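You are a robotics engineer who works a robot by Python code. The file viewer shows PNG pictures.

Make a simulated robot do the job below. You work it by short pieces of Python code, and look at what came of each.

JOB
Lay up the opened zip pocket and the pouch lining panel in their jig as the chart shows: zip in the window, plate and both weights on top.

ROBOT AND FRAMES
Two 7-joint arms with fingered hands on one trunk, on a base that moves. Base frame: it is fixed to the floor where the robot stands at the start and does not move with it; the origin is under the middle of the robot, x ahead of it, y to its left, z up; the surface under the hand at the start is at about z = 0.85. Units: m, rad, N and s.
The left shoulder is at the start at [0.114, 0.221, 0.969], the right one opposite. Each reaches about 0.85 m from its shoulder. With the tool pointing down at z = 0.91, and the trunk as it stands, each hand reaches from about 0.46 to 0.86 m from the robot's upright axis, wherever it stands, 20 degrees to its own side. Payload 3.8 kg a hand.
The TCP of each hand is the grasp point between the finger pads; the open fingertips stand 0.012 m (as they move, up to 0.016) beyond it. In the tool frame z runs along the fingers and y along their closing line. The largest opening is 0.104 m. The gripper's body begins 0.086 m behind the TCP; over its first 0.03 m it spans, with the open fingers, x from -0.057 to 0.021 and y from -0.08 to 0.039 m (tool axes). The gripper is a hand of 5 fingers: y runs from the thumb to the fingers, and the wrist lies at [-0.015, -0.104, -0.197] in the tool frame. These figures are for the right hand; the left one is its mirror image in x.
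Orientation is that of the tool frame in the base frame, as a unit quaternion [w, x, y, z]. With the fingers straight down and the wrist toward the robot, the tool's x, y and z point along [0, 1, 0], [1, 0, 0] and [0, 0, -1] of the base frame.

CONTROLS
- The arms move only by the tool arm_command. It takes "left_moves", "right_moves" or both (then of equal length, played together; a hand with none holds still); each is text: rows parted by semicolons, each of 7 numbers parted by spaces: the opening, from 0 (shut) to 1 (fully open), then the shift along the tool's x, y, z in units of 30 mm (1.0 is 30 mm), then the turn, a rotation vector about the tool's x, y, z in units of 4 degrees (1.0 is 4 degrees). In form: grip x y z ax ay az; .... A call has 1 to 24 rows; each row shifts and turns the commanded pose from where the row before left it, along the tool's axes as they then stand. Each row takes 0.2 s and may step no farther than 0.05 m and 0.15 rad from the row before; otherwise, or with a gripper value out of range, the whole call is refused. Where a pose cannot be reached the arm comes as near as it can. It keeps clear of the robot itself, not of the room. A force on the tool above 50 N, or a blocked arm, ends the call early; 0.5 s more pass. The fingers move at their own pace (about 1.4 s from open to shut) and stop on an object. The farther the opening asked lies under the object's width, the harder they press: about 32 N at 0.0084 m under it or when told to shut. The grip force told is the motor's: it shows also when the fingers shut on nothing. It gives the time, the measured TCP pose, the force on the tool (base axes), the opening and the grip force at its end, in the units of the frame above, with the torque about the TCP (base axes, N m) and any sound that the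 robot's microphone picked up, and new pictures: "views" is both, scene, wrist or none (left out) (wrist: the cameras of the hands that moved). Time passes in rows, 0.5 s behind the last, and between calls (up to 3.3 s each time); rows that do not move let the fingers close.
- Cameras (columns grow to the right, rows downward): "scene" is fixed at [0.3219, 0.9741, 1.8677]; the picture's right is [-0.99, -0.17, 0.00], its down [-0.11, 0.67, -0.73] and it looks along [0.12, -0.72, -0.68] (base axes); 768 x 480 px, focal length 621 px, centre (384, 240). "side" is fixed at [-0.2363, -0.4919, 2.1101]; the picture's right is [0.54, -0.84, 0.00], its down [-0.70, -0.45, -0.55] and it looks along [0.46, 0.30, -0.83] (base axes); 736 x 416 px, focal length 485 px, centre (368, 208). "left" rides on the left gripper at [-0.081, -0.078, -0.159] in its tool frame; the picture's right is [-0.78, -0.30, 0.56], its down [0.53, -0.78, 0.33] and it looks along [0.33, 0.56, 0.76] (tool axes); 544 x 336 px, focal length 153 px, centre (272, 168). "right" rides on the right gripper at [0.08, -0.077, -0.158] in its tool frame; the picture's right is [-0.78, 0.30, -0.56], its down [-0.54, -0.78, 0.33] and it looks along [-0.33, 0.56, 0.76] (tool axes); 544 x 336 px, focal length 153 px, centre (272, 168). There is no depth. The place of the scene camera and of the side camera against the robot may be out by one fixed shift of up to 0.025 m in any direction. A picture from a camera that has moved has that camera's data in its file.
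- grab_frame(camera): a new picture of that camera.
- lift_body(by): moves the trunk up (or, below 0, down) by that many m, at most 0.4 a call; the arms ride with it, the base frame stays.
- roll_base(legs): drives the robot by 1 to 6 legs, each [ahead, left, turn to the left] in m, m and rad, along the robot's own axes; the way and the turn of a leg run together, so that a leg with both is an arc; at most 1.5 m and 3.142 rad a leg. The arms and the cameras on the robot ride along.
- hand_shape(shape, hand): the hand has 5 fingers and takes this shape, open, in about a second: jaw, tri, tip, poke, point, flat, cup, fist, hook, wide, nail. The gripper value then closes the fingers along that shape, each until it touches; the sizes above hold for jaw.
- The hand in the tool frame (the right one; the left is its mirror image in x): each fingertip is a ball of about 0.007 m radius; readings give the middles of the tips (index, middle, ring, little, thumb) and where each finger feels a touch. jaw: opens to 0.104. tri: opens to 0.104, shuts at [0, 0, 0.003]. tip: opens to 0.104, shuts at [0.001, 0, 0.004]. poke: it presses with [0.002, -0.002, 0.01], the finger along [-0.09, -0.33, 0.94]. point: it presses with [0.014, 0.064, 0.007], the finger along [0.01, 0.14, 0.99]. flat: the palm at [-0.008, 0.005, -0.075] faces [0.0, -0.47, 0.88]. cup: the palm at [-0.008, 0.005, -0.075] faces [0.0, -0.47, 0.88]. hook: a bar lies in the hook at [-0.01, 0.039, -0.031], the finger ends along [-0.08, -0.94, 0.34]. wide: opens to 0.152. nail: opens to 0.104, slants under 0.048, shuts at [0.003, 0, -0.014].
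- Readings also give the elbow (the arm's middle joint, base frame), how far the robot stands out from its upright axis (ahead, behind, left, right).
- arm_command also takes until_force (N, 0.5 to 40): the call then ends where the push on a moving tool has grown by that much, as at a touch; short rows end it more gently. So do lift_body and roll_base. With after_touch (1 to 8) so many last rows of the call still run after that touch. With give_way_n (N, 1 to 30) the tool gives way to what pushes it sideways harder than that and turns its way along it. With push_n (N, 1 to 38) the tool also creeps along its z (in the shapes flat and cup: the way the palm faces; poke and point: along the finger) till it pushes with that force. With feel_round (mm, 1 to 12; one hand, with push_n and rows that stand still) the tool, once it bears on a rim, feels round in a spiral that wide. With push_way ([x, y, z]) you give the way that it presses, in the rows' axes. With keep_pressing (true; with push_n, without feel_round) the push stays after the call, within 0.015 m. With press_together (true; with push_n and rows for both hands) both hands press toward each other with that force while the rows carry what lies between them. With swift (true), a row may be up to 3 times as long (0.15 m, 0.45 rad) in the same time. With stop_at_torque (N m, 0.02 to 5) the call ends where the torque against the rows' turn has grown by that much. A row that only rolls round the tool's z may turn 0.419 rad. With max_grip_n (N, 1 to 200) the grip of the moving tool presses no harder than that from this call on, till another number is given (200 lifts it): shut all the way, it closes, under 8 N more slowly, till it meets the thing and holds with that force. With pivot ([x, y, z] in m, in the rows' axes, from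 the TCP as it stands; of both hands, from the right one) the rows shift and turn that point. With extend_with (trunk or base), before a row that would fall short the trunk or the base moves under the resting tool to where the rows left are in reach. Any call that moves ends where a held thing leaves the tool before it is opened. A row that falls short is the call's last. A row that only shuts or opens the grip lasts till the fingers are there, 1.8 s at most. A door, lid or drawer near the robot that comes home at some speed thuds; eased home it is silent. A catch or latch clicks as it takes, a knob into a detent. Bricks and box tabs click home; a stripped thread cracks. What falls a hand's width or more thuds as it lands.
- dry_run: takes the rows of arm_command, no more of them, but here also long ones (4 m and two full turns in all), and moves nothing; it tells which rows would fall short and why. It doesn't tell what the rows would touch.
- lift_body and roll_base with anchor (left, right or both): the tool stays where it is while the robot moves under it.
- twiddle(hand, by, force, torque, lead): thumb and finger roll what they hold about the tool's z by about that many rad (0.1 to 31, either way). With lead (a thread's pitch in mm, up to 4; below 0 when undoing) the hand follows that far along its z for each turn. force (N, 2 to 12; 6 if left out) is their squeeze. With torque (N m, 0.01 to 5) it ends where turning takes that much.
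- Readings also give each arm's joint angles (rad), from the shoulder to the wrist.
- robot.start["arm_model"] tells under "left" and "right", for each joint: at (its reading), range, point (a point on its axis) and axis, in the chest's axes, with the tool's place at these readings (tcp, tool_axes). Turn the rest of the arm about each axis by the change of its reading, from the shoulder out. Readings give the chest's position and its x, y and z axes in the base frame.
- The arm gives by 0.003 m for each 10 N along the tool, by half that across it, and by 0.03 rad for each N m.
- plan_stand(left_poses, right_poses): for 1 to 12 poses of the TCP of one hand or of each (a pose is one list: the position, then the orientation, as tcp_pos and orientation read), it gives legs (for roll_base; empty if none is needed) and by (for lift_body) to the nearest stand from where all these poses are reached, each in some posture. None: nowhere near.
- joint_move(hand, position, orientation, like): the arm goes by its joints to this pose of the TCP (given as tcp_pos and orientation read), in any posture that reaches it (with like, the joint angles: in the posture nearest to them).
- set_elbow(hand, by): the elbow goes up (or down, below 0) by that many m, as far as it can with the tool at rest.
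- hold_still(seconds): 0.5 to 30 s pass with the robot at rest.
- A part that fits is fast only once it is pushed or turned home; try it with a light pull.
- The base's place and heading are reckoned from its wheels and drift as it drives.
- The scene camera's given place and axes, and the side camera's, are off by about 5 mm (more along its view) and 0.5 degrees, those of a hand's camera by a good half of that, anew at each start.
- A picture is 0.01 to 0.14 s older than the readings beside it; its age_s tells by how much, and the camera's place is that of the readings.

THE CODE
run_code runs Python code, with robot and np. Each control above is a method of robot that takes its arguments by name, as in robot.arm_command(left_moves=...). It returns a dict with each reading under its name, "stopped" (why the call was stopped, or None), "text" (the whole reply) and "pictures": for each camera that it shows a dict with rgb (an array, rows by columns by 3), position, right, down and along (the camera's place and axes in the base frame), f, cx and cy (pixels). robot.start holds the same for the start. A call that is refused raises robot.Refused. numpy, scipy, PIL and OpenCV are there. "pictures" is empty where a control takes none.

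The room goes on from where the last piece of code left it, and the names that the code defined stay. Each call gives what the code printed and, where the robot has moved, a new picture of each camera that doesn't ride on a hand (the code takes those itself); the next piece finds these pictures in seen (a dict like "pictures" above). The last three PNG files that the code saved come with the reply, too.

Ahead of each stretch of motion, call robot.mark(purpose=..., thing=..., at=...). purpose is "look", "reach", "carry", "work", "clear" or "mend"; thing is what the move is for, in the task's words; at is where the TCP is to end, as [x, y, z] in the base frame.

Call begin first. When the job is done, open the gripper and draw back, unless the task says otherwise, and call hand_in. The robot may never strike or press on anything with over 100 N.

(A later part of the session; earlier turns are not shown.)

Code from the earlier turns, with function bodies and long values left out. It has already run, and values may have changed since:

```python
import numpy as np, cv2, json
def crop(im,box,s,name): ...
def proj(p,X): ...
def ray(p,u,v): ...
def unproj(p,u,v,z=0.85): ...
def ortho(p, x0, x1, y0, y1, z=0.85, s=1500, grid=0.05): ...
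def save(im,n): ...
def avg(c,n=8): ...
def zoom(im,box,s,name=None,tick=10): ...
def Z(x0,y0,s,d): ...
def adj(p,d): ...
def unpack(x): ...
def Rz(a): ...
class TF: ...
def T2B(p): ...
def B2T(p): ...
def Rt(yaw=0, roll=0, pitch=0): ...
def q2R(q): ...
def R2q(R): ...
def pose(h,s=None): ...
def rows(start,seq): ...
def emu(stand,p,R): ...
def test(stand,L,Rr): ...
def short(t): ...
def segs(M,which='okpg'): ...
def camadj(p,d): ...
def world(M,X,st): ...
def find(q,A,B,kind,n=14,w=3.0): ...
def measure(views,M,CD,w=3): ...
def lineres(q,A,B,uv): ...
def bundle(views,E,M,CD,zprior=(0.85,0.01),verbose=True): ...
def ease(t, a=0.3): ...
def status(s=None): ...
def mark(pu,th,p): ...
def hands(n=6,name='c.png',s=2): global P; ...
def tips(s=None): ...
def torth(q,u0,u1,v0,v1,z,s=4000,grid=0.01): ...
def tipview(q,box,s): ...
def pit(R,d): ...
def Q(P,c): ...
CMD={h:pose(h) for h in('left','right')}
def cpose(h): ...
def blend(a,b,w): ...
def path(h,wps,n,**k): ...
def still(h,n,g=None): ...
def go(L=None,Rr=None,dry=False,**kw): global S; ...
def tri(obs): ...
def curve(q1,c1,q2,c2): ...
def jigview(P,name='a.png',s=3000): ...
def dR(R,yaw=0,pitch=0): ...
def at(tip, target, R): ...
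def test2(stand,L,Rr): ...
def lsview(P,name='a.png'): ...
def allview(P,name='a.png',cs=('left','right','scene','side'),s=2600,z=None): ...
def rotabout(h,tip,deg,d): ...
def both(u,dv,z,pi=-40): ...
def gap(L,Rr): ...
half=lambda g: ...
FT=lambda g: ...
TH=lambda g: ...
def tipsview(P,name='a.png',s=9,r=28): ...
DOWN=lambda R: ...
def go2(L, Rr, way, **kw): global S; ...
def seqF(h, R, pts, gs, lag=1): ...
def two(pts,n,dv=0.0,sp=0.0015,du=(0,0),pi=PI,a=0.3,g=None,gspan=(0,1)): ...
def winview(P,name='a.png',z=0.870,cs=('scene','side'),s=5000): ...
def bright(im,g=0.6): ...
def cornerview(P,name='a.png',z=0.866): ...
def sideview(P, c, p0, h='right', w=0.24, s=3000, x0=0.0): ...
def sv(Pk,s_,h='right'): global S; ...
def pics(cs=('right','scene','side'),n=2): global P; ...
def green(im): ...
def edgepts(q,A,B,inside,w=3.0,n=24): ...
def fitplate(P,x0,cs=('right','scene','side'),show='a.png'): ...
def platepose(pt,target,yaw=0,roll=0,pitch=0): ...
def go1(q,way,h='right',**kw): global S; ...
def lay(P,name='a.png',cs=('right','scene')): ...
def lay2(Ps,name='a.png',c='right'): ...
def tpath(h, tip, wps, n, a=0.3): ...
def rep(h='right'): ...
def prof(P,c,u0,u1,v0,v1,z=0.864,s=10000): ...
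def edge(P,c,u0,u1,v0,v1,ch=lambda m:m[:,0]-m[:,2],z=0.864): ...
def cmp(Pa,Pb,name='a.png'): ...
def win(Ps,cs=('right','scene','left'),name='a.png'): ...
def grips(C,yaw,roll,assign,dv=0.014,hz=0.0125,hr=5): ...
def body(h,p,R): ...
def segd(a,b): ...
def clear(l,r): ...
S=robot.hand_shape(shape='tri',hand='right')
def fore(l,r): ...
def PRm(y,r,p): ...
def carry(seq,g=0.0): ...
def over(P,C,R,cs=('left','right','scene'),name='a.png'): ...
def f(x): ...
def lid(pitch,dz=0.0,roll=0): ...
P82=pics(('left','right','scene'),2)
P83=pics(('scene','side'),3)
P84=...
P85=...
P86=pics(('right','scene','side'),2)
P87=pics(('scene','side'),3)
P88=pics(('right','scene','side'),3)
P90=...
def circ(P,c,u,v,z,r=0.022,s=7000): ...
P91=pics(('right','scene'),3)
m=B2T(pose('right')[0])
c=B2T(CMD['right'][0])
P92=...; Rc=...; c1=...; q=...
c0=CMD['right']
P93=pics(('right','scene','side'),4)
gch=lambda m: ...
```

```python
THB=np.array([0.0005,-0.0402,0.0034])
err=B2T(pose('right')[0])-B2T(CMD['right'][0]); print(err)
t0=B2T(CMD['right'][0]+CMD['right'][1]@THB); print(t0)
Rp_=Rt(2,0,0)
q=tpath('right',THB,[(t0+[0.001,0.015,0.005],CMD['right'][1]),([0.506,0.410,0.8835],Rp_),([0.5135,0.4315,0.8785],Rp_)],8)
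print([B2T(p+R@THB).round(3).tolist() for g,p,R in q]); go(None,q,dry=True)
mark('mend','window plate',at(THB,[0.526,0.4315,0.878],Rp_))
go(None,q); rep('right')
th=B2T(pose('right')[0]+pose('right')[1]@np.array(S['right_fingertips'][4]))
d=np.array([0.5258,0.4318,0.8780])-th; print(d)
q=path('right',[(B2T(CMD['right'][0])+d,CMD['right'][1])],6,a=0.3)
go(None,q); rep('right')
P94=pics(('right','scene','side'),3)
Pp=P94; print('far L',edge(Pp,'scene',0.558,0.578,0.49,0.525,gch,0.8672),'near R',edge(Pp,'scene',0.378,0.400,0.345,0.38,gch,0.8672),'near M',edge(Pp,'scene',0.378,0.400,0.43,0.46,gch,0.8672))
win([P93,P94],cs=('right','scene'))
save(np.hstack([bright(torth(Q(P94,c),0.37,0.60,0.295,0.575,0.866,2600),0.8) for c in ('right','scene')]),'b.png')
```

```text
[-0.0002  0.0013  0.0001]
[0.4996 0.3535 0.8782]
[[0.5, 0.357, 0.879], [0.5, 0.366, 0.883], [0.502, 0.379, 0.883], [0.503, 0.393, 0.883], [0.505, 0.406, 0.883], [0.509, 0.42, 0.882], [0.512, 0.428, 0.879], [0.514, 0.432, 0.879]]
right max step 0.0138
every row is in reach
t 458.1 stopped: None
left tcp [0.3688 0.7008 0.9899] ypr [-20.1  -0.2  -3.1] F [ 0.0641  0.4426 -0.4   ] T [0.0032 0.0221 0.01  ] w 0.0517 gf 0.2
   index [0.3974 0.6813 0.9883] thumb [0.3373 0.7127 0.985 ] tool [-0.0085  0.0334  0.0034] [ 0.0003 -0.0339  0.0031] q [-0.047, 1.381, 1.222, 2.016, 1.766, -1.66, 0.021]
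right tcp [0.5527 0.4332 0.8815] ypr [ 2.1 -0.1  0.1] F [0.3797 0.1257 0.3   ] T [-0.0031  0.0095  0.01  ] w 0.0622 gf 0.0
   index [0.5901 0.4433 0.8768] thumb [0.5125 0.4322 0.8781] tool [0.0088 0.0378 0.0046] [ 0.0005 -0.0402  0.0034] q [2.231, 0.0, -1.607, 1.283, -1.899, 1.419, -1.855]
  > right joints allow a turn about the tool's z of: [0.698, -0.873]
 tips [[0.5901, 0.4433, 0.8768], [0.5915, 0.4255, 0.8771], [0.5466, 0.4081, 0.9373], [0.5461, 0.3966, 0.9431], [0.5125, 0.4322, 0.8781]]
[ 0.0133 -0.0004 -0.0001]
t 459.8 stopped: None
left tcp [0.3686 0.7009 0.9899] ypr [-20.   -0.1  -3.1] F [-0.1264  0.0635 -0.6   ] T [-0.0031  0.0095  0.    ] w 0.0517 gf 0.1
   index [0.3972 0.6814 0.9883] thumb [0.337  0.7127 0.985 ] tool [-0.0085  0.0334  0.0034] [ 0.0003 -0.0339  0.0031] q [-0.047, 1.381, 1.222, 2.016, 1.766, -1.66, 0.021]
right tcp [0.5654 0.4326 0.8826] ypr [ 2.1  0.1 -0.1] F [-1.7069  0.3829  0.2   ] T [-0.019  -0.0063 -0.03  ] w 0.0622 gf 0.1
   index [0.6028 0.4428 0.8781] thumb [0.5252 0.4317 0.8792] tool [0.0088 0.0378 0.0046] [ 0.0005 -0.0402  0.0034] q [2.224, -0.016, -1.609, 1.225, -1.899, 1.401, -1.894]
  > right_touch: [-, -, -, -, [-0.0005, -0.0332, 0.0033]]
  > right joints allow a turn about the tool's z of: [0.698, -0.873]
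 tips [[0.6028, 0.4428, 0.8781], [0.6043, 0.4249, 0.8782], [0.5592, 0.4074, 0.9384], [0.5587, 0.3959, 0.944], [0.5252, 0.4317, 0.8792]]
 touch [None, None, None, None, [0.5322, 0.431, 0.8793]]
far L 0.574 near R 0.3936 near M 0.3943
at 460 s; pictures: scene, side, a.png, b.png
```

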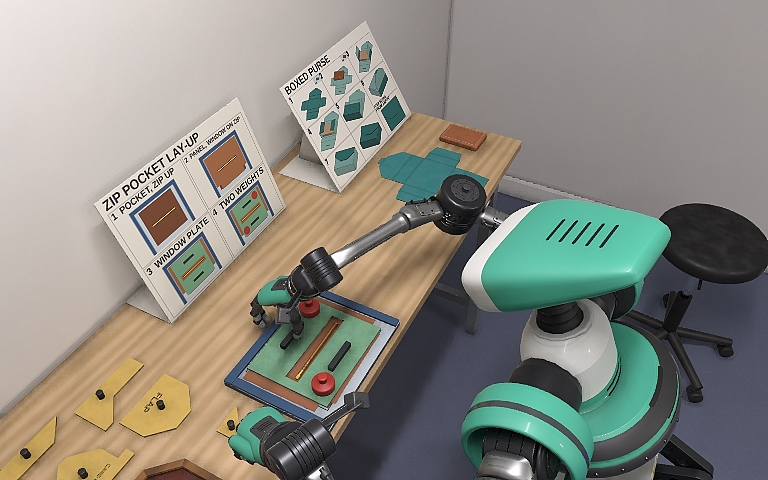

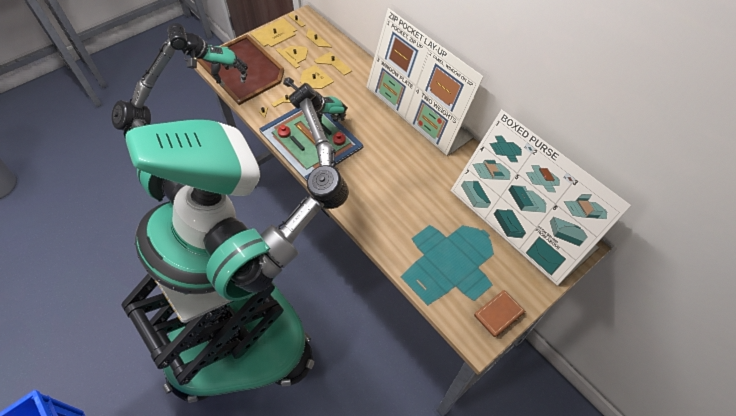

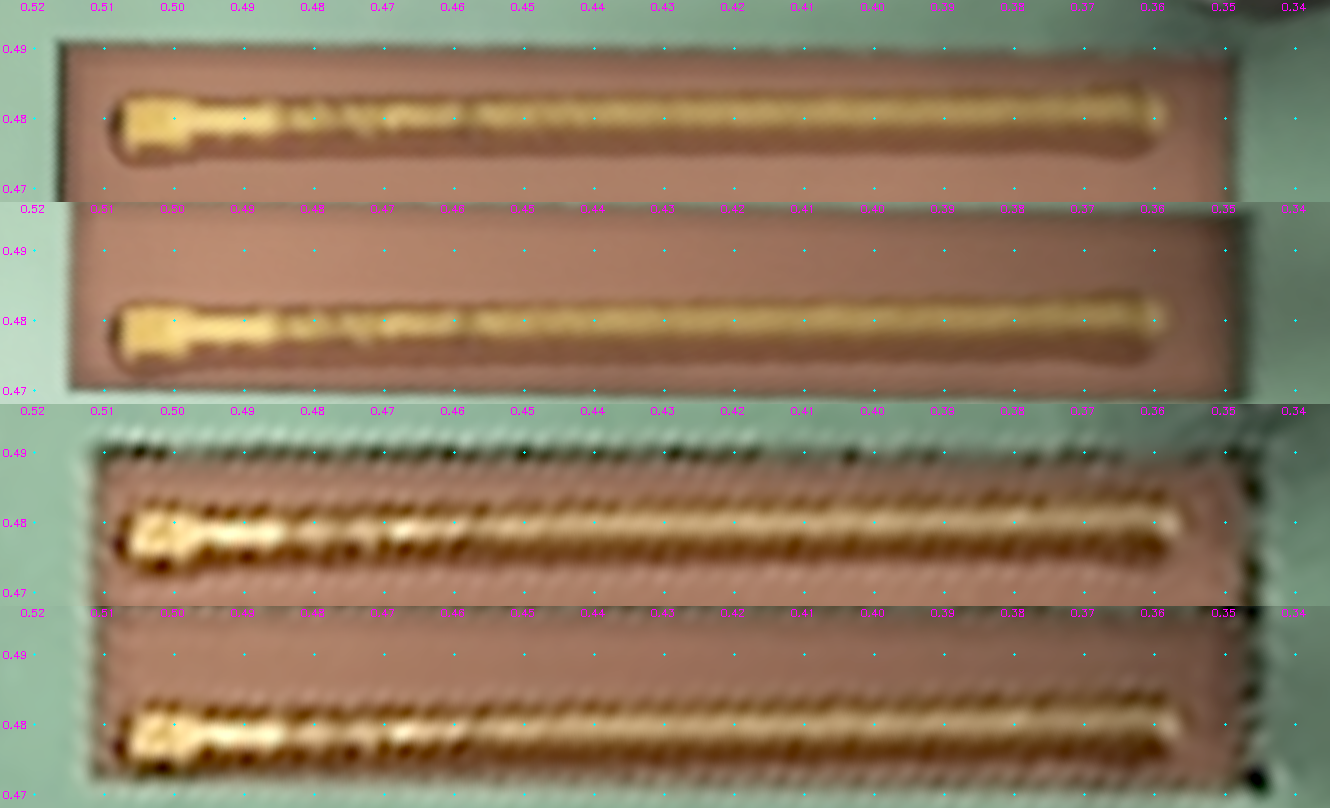

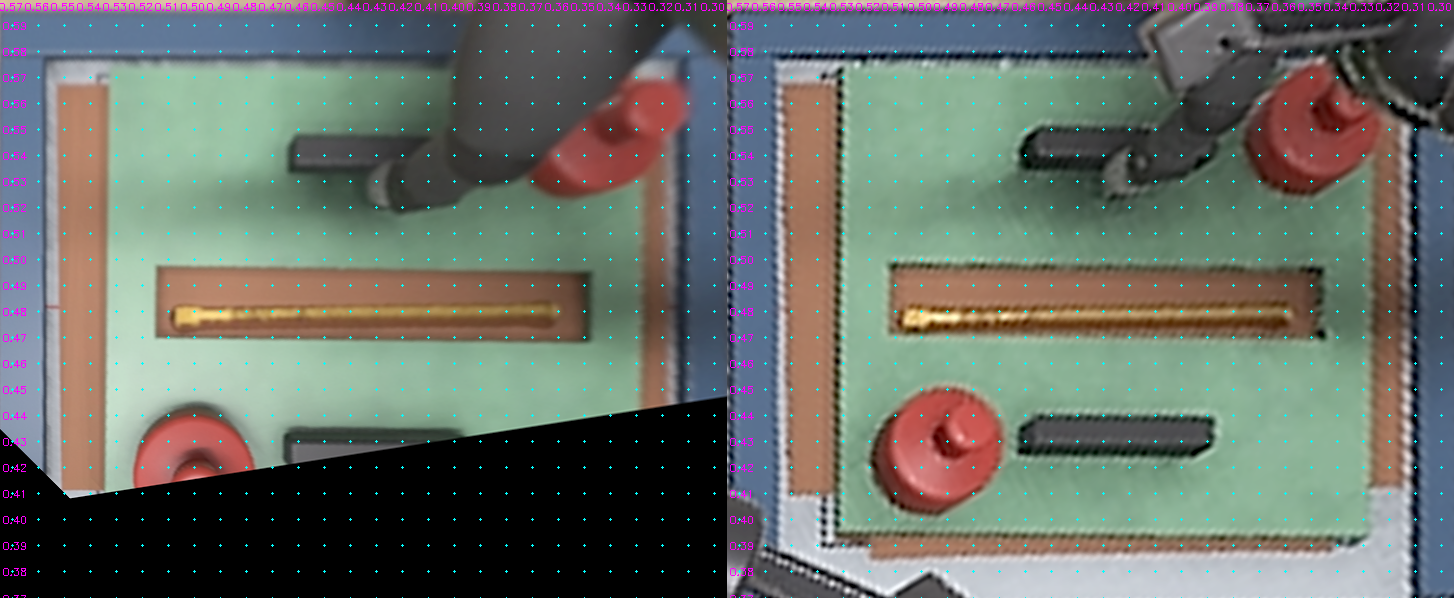

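```python
IX=np.array(S['right_fingertips'][0]); MD=np.array(S['right_fingertips'][1])
Rq=Rt(-1.5,0,0)
err=B2T(pose('right')[0])-B2T(CMD['right'][0]); print(err)
mid=(IX+MD)/2
tg=at(mid,[0.5476,0.4315,0.8778],Rq); print(tg,B2T(T2B(tg)+Rq@IX),B2T(T2B(tg)+Rq@MD))
q=path('right',[(tg+[0.008,0,0]-[0,err[1],0],Rq)],5,a=0.3)
mark('mend','window plate',tg)
go(None,q); rep('right')
p_,R_=pose('right'); fu=min(B2T(p_+R_@np.array(f))[0] for f in S['right_fingertips'][:2]); print(fu)
d=np.array([0.5472-fu,0,0])
q=path('right',[(B2T(CMD['right'][0])+d,CMD['right'][1])],5,a=0.3)
go(None,q); rep('right')
P95=pics(('right','scene','side'),3)
Pp=P95; print('far L',edge(Pp,'scene',0.558,0.578,0.49,0.525,gch,0.8672),'near R',edge(Pp,'scene',0.378,0.400,0.345,0.38,gch,0.8672),'near M',edge(Pp,'scene',0.378,0.400,0.43,0.46,gch,0.8672))
save(np.hstack([bright(torth(Q(P95,c),0.37,0.60,0.295,0.575,0.866,2600),0.8) for c in ('right','scene')]),'b.png')
```

```text
[-0.001   0.0003  0.0007]
[0.5094 0.4326 0.8823] [0.5474 0.4405 0.8777] [0.5478 0.4225 0.8779]
t 461.1 stopped: None
left tcp [0.3686 0.7008 0.99  ] ypr [-20.   -0.1  -3.1] F [ 0.0635  0.1264 -0.4   ] T [-0.0001 -0.0316 -0.03  ] w 0.0517 gf 0.0
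   index [0.3972 0.6813 0.9884] thumb [0.337  0.7126 0.9851] tool [-0.0085  0.0334  0.0034] [ 0.0003 -0.0339  0.0031] q [-0.047, 1.381, 1.222, 2.016, 1.766, -1.66, 0.021]
right tcp [0.5169 0.4314 0.8834] ypr [-1.5  0.3 -0.4] F [-0.7601 -0.5677  0.4   ] T [ 0.019   0.0063 -0.01  ] w 0.0616 gf 0.1
   index [0.5549 0.4393 0.8791] thumb [0.4776 0.4326 0.8799] tool [0.0088 0.0378 0.0046] [ 0.0001 -0.0393  0.0033] q [2.257, 0.023, -1.604, 1.422, -1.899, 1.497, -1.696]
  > right joints allow a turn about the tool's z of: [0.873, -1.047]
 tips [[0.5549, 0.4393, 0.8791], [0.5553, 0.4214, 0.8792], [0.5089, 0.4064, 0.939], [0.5077, 0.3949, 0.9447], [0.4776, 0.4326, 0.8799]]
0.5549240384275792
t 462.4 stopped: None
left tcp [0.369  0.7009 0.9898] ypr [-20.1  -0.2  -3.1] F [ 0.7601  0.5677 -0.1   ] T [ 0.0506  0.0062 -0.04  ] w 0.0517 gf 0.0
   index [0.3976 0.6814 0.9882] thumb [0.3374 0.7127 0.9849] tool [-0.0085  0.0334  0.0034] [ 0.0003 -0.0339  0.0031] q [-0.047, 1.381, 1.222, 2.016, 1.766, -1.66, 0.021]
right tcp [0.5117 0.4332 0.8811] ypr [-1.4  0.2 -0.1] F [3.1321 0.7211 1.1   ] T [-0.0285 -0.0411  0.04  ] w 0.063 gf 0.0
   index [0.5524 0.4413 0.8774] thumb [0.4724 0.4342 0.8777] tool [0.0091 0.0405 0.0038] [ 0.0001 -0.0393  0.0033] q [2.26, 0.028, -1.602, 1.447, -1.897, 1.506, -1.679]
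  > right_touch: [[0.0093, 0.0338, 0.0041], [-0.0096, 0.0341, 0.0047], -, -, -]
  > right joints allow a turn about the tool's z of: [0.873, -1.047]
 tips [[0.5524, 0.4413, 0.8774], [0.5516, 0.4239, 0.8775], [0.5039, 0.4083, 0.9368], [0.5027, 0.3968, 0.9425], [0.4724, 0.4342, 0.8777]]
 touch [[0.5457, 0.4417, 0.8771], [0.5455, 0.4228, 0.8764], None, None, None]
far L 0.5746 near R 0.3944 near M 0.395
at 462 s; pictures: scene, side, b.png
```

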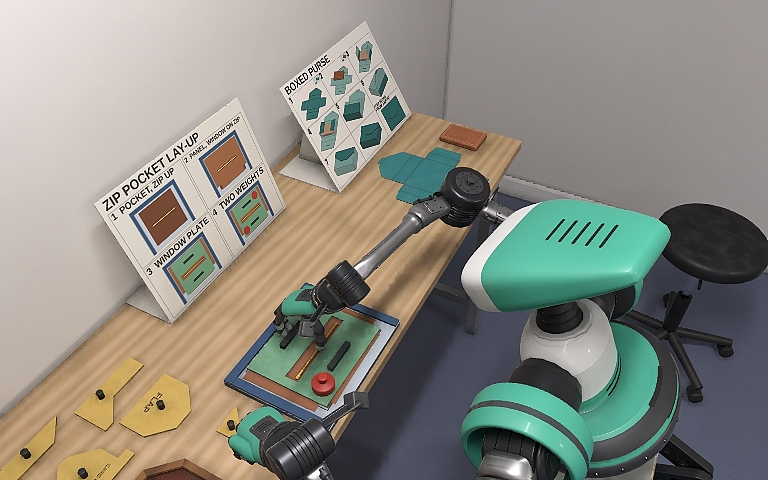

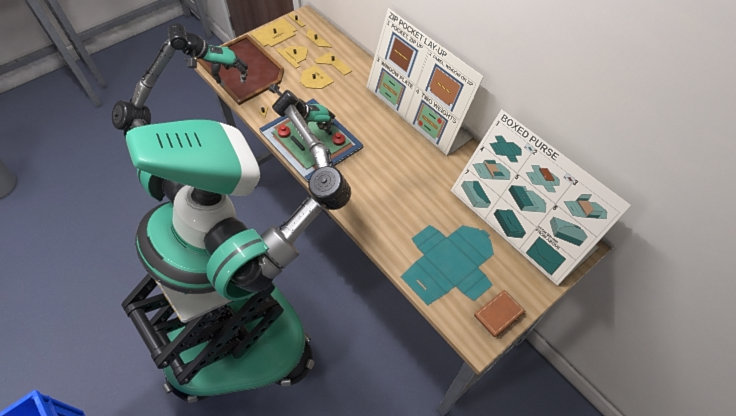

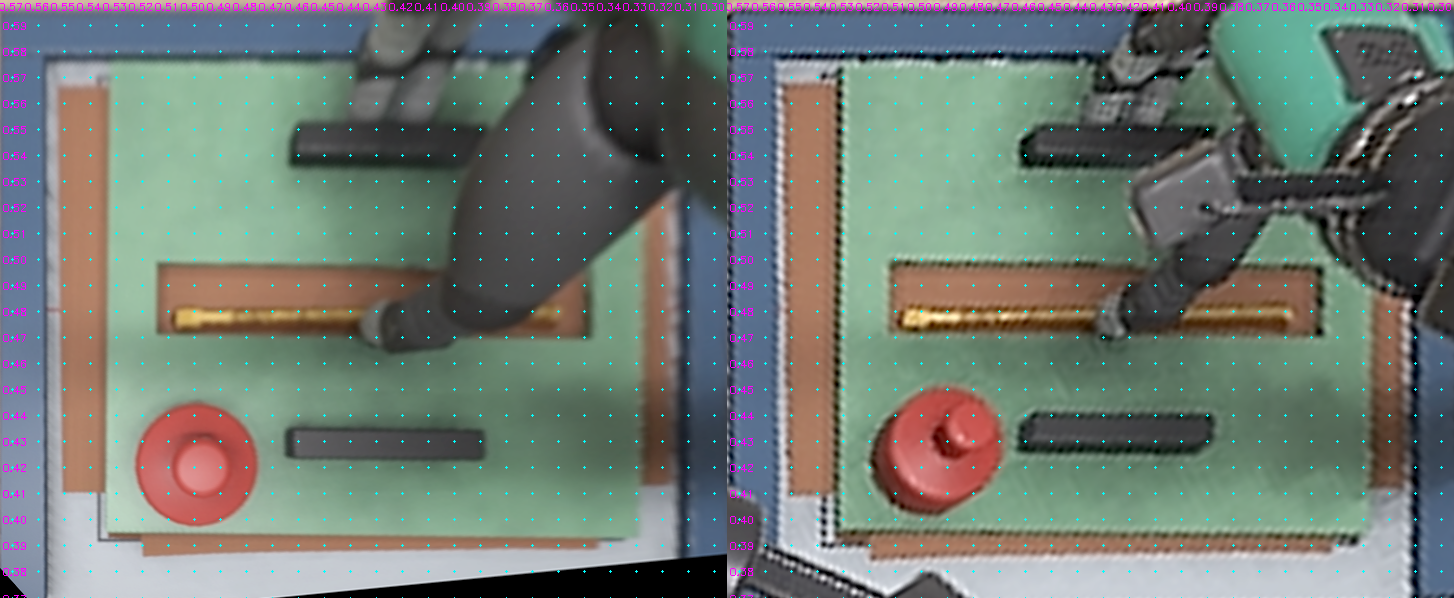

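```python
q=path('right',[(B2T(CMD['right'][0])+[-0.0033,0,0],CMD['right'][1])],4,a=0.3)
go(None,q); rep('right')
P96=pics(('right','scene','side'),3)
Pp=P96; print('far L',edge(Pp,'scene',0.558,0.578,0.49,0.525,gch,0.8672),'near R',edge(Pp,'scene',0.378,0.400,0.345,0.38,gch,0.8672),'near M',edge(Pp,'scene',0.378,0.400,0.43,0.46,gch,0.8672))
save(np.hstack([bright(torth(Q(P96,c),0.37,0.60,0.295,0.575,0.866,2600),0.8) for c in ('right','scene')]),'b.png')
```

```text
t 463.3 stopped: None
left tcp [0.3689 0.7009 0.9898] ypr [-20.1  -0.2  -3.1] F [-0.0943  0.2848  0.5   ] T [0.0032 0.0221 0.    ] w 0.0517 gf 0.1
   index [0.3975 0.6814 0.9882] thumb [0.3373 0.7127 0.9849] tool [-0.0085  0.0334  0.0034] [ 0.0003 -0.0339  0.0031] q [-0.047, 1.381, 1.222, 2.016, 1.766, -1.66, 0.021]
right tcp [0.5084 0.4309 0.8821] ypr [-1.4  0.2  0. ] F [ 0.7261 -0.6023  0.5   ] T [0.0095 0.0031 0.02  ] w 0.0613 gf 0.1
   index [0.5467 0.439  0.8779] thumb [0.4692 0.4319 0.8788] tool [0.009  0.0381 0.0042] [ 0.0001 -0.0393  0.0033] q [2.26, 0.031, -1.6, 1.461, -1.895, 1.511, -1.672]
  > right_touch: [[0.0095, 0.0325, 0.0042], [-0.0097, 0.0319, 0.0039], -, -, -]
  > right joints allow a turn about the tool's z of: [0.873, -1.047]
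 tips [[0.5467, 0.439, 0.8779], [0.5461, 0.4214, 0.8781], [0.5009, 0.406, 0.9378], [0.4997, 0.3945, 0.9435], [0.4692, 0.4319, 0.8788]]
 touch [[0.5412, 0.4396, 0.8779], [0.5401, 0.4204, 0.8782], None, None, None]
far L 0.5706 near R 0.3882 near M 0.3897
at 463 s; pictures: scene, side, b.png
```

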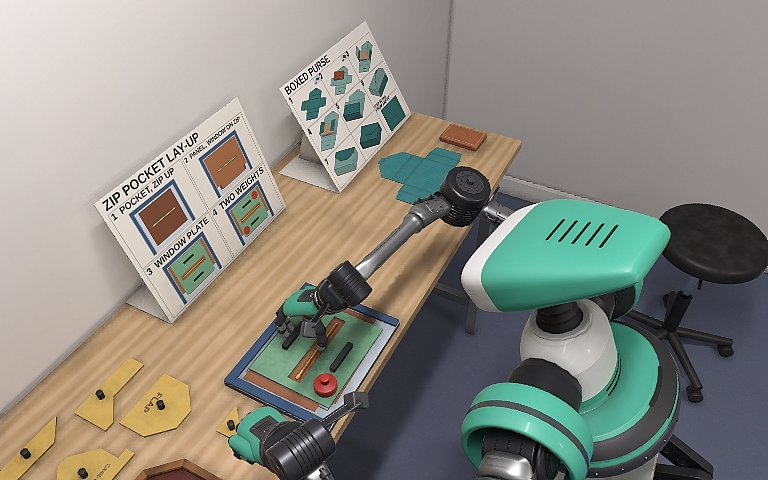

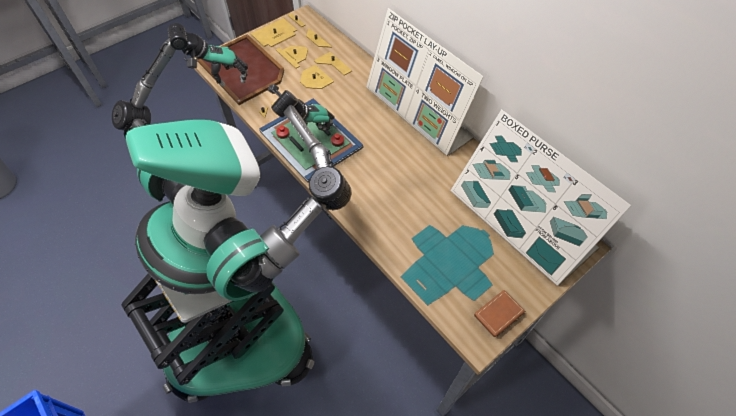

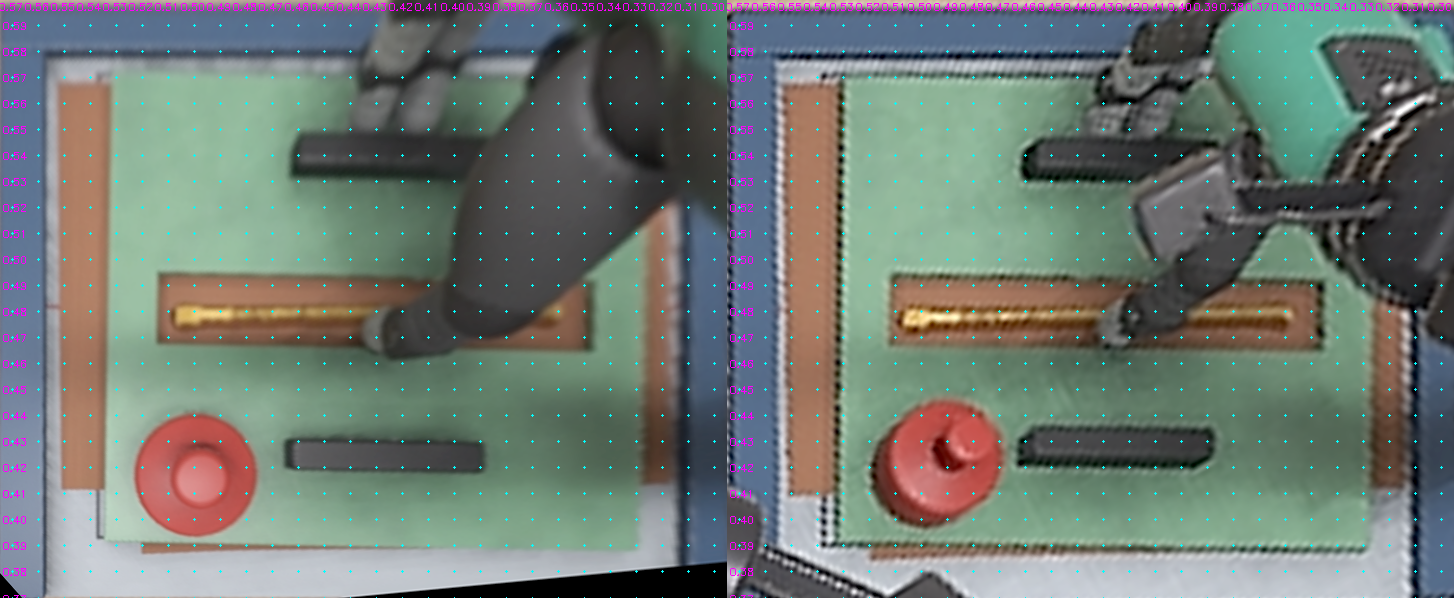

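```python
p0=B2T(CMD['right'][0]); Rc=CMD['right'][1]
q1=[(0.6,T2B(p0+d),Rc) for d in([0.003,0,0.0005],[0.006,0,0.005])]
q2=path('right',[(p0+[0.007,0,0.03],Rc),(p0+[0.0,-0.02,0.07],Rc),([0.46,0.26,0.99],Rt(3,0,-2)),([0.42,0.10,1.0],Rt(5,0,-3))],15,g=0.8,gspan=(0.3,0.8),start=q1[-1][1:],a=0.3)
go(None,q1+q2,dry=True)
mark('clear','window plate',[0.42,0.10,1.0])
go(None,q1+q2)
P97=pics(('scene','side','right','left'),5)
x97=fitplate(P97,[0.4797,0.4305,0.8674,-1,0,0],cs=('scene','side'))
save(np.hstack([bright(torth(Q(P97,c),0.36,0.605,0.285,0.58,0.866,2500),0.8) for c in ('scene','side')]),'a.png')
win([P97],cs=('scene','side','right','left'),name='b.png')
first=[k for k in('P0','P1') if k in globals()][0]
save(np.vstack([np.hstack([globals()[first]['scene']['rgb'],P97['scene']['rgb']]),np.pad(np.hstack([globals()[first]['side']['rgb'],P97['side']['rgb']]),((0,0),(0,64),(0,0)))]),'c.png')
```

```text
right max step 0.0406
every row is in reach
t 467.0 stopped: None
left tcp [0.3685 0.7008 0.99  ] ypr [-20.1  -0.3  -3.2] F [-0.5067 -0.3785  0.5   ] T [0.   0.   0.03] w 0.0517 gf 0.1
   index [0.3971 0.6812 0.9885] thumb [0.337  0.7126 0.985 ] tool [-0.0085  0.0334  0.0034] [ 0.0003 -0.0339  0.0031] q [-0.047, 1.381, 1.223, 2.016, 1.766, -1.662, 0.021]
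right tcp [0.4191 0.1003 1.0008] ypr [ 5.  -0.3 -3. ] F [ 0.1578 -0.1584 -0.3   ] T [-0.0254 -0.0505  0.01  ] w 0.0824 gf 0.0
   index [0.4663 0.1133 0.9985] thumb [0.3692 0.0963 0.9955] tool [0.0088 0.048  0.0047] [ 0.0004 -0.0503  0.0027] q [2.374, 1.18, -1.274, 2.194, -1.595, 1.628, -2.21]
  > right joints allow a turn about the tool's z of: [1.396, -0.698]
plate top centre [0.4784 0.4302 0.8676] yaw,roll,pitch [-1.22  0.02  0.95] [('scene', 0, 22, -0.22), ('scene', 1, 11, -0.14), ('scene', 2, 23, -0.16), ('scene', 3, 19, 0.1), ('side', 0, 18, 0.29), ('side', 2, 16, -0.17), ('side', 3, 14, 0.19)]
at 467 s; pictures: scene, side, a.png, b.png, c.png
```

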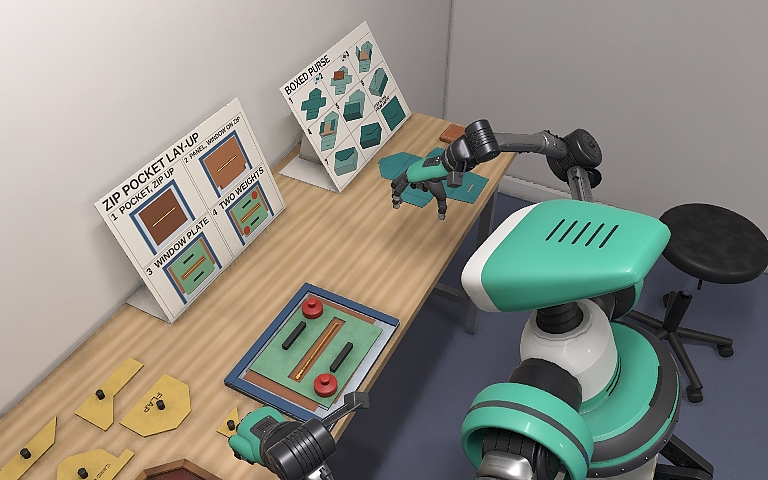

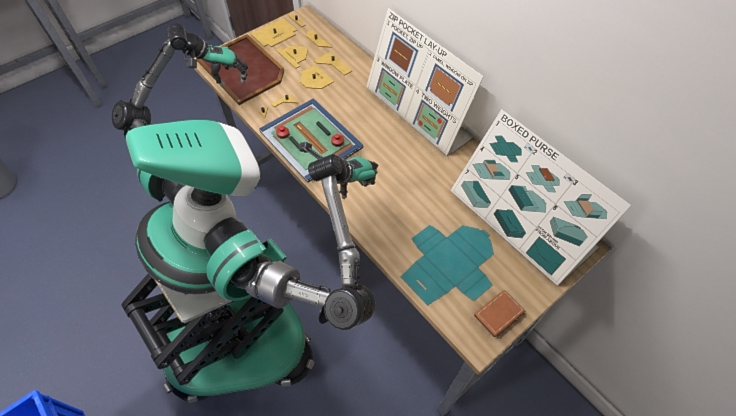

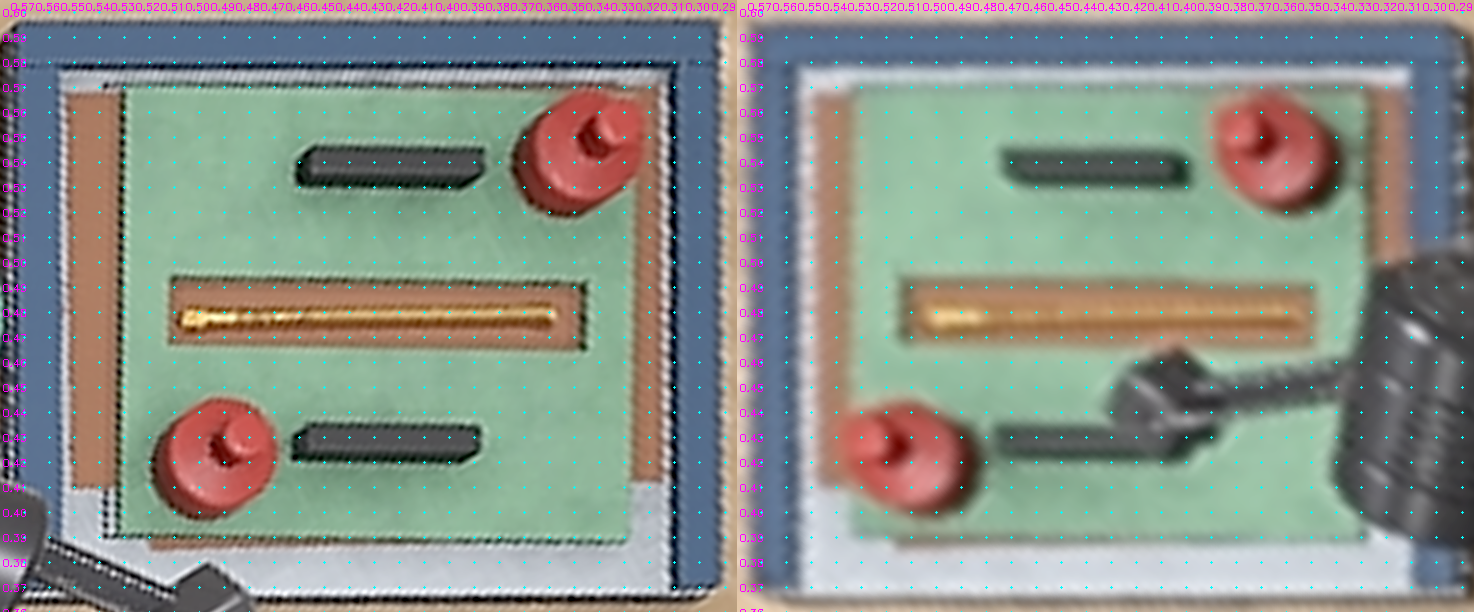

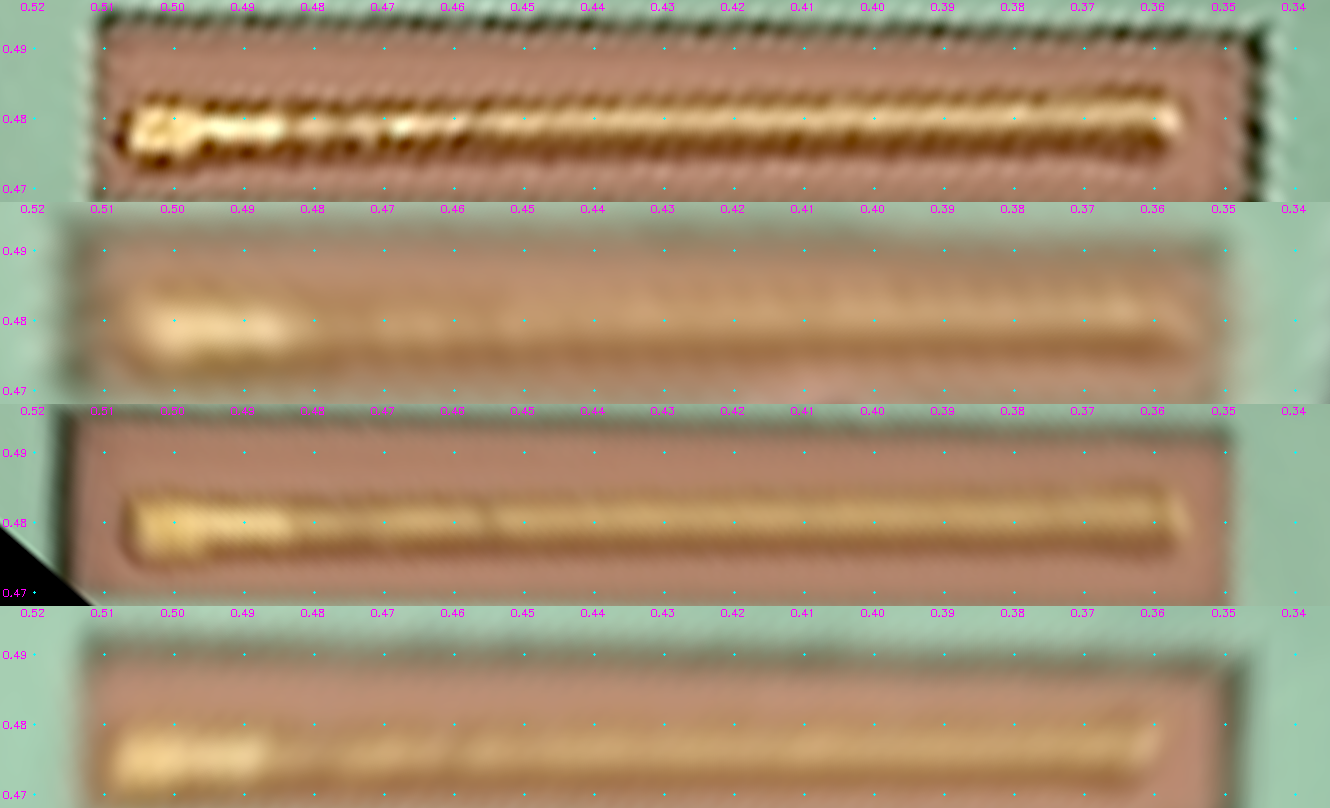

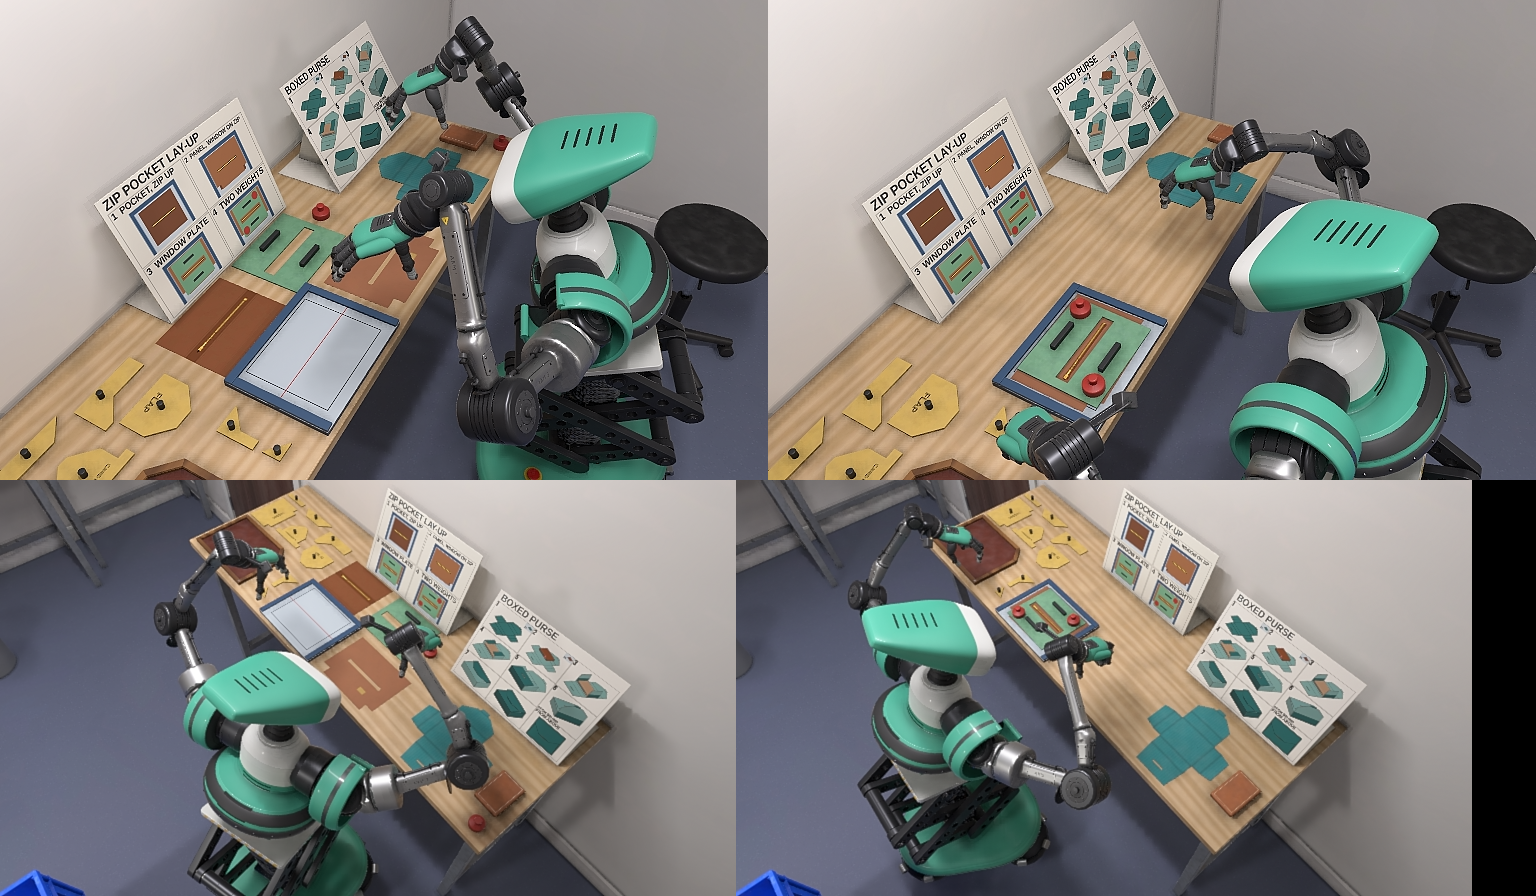

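```python
P0_=globals()[first]
I=[np.hstack([torth(Q(Pp,'side'),0.34,0.92,0.56,1.10,0.853,1100,grid=0) for Pp in(P0_,P97)]),np.hstack([torth(Q(Pp,'side'),0.34,0.92,-0.48,0.06,0.853,1100,grid=0) for Pp in(P0_,P97)])]
w=min(i.shape[1] for i in I); save(np.vstack([i[:,:w] for i in I]),'a.png')
# zip against the window, from the near-overhead hand picture taken after the plate was pushed
for v0,v1 in((0.486,0.496),(0.42,0.44),(0.368,0.385)):
    u,m=prof(P94,'right',0.470,0.488,v0,v1,0.8645); base=m[-15:].mean(0)
    yel=m[:,1]-m[:,2]; yel-=np.median(yel); zc=(u*np.clip(yel,0,None)**2).sum()/(np.clip(yel,0,None)**2).sum()
    top=m[:15,0].mean(); ins=u[(m[:,2]<0.5*(m[:15,2].mean()+m[:,2].min()))|(yel>0.5*yel.max())]
    print(v0,'zip',round(zc,4),'window',ins.min().round(4),ins.max().round(4),'offset mm',round(1000*(zc-(ins.min()+ins.max())/2),1))
```

```text
0.486 zip 0.4789 window 0.4704 0.4822 offset mm 2.6
0.42 zip 0.4801 window 0.4738 0.4828 offset mm 1.8
0.368 zip 0.4806 window 0.4744 0.4834 offset mm 1.7
at 467 s; pictures: a.png
```

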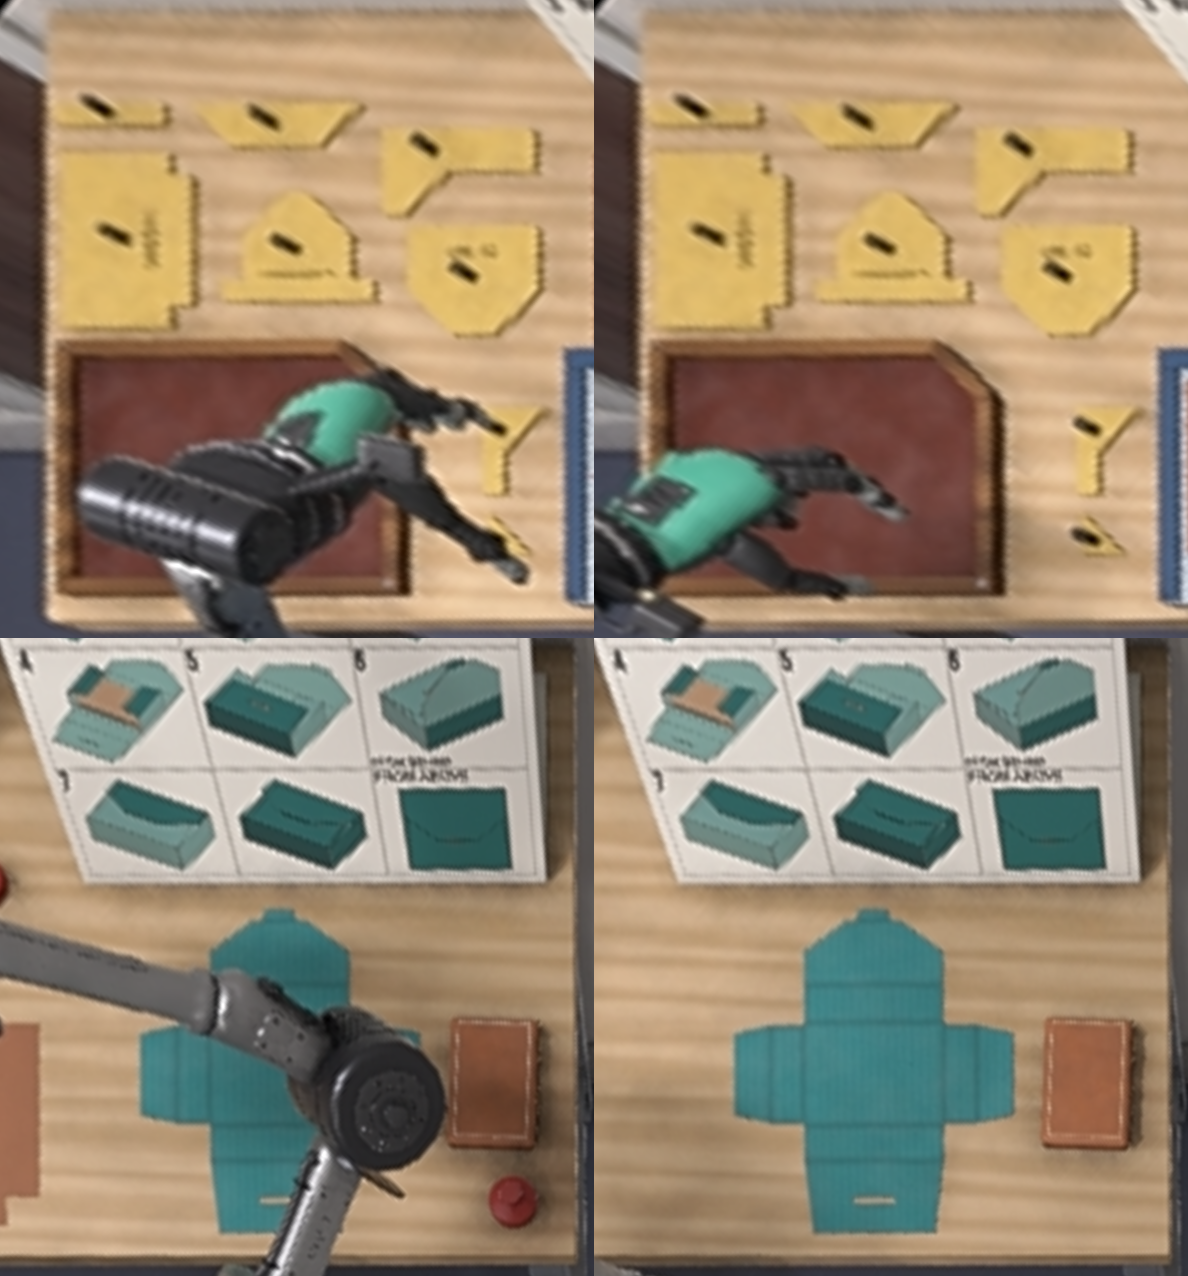

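Request:
hand_in()

```text
Handed in.
```

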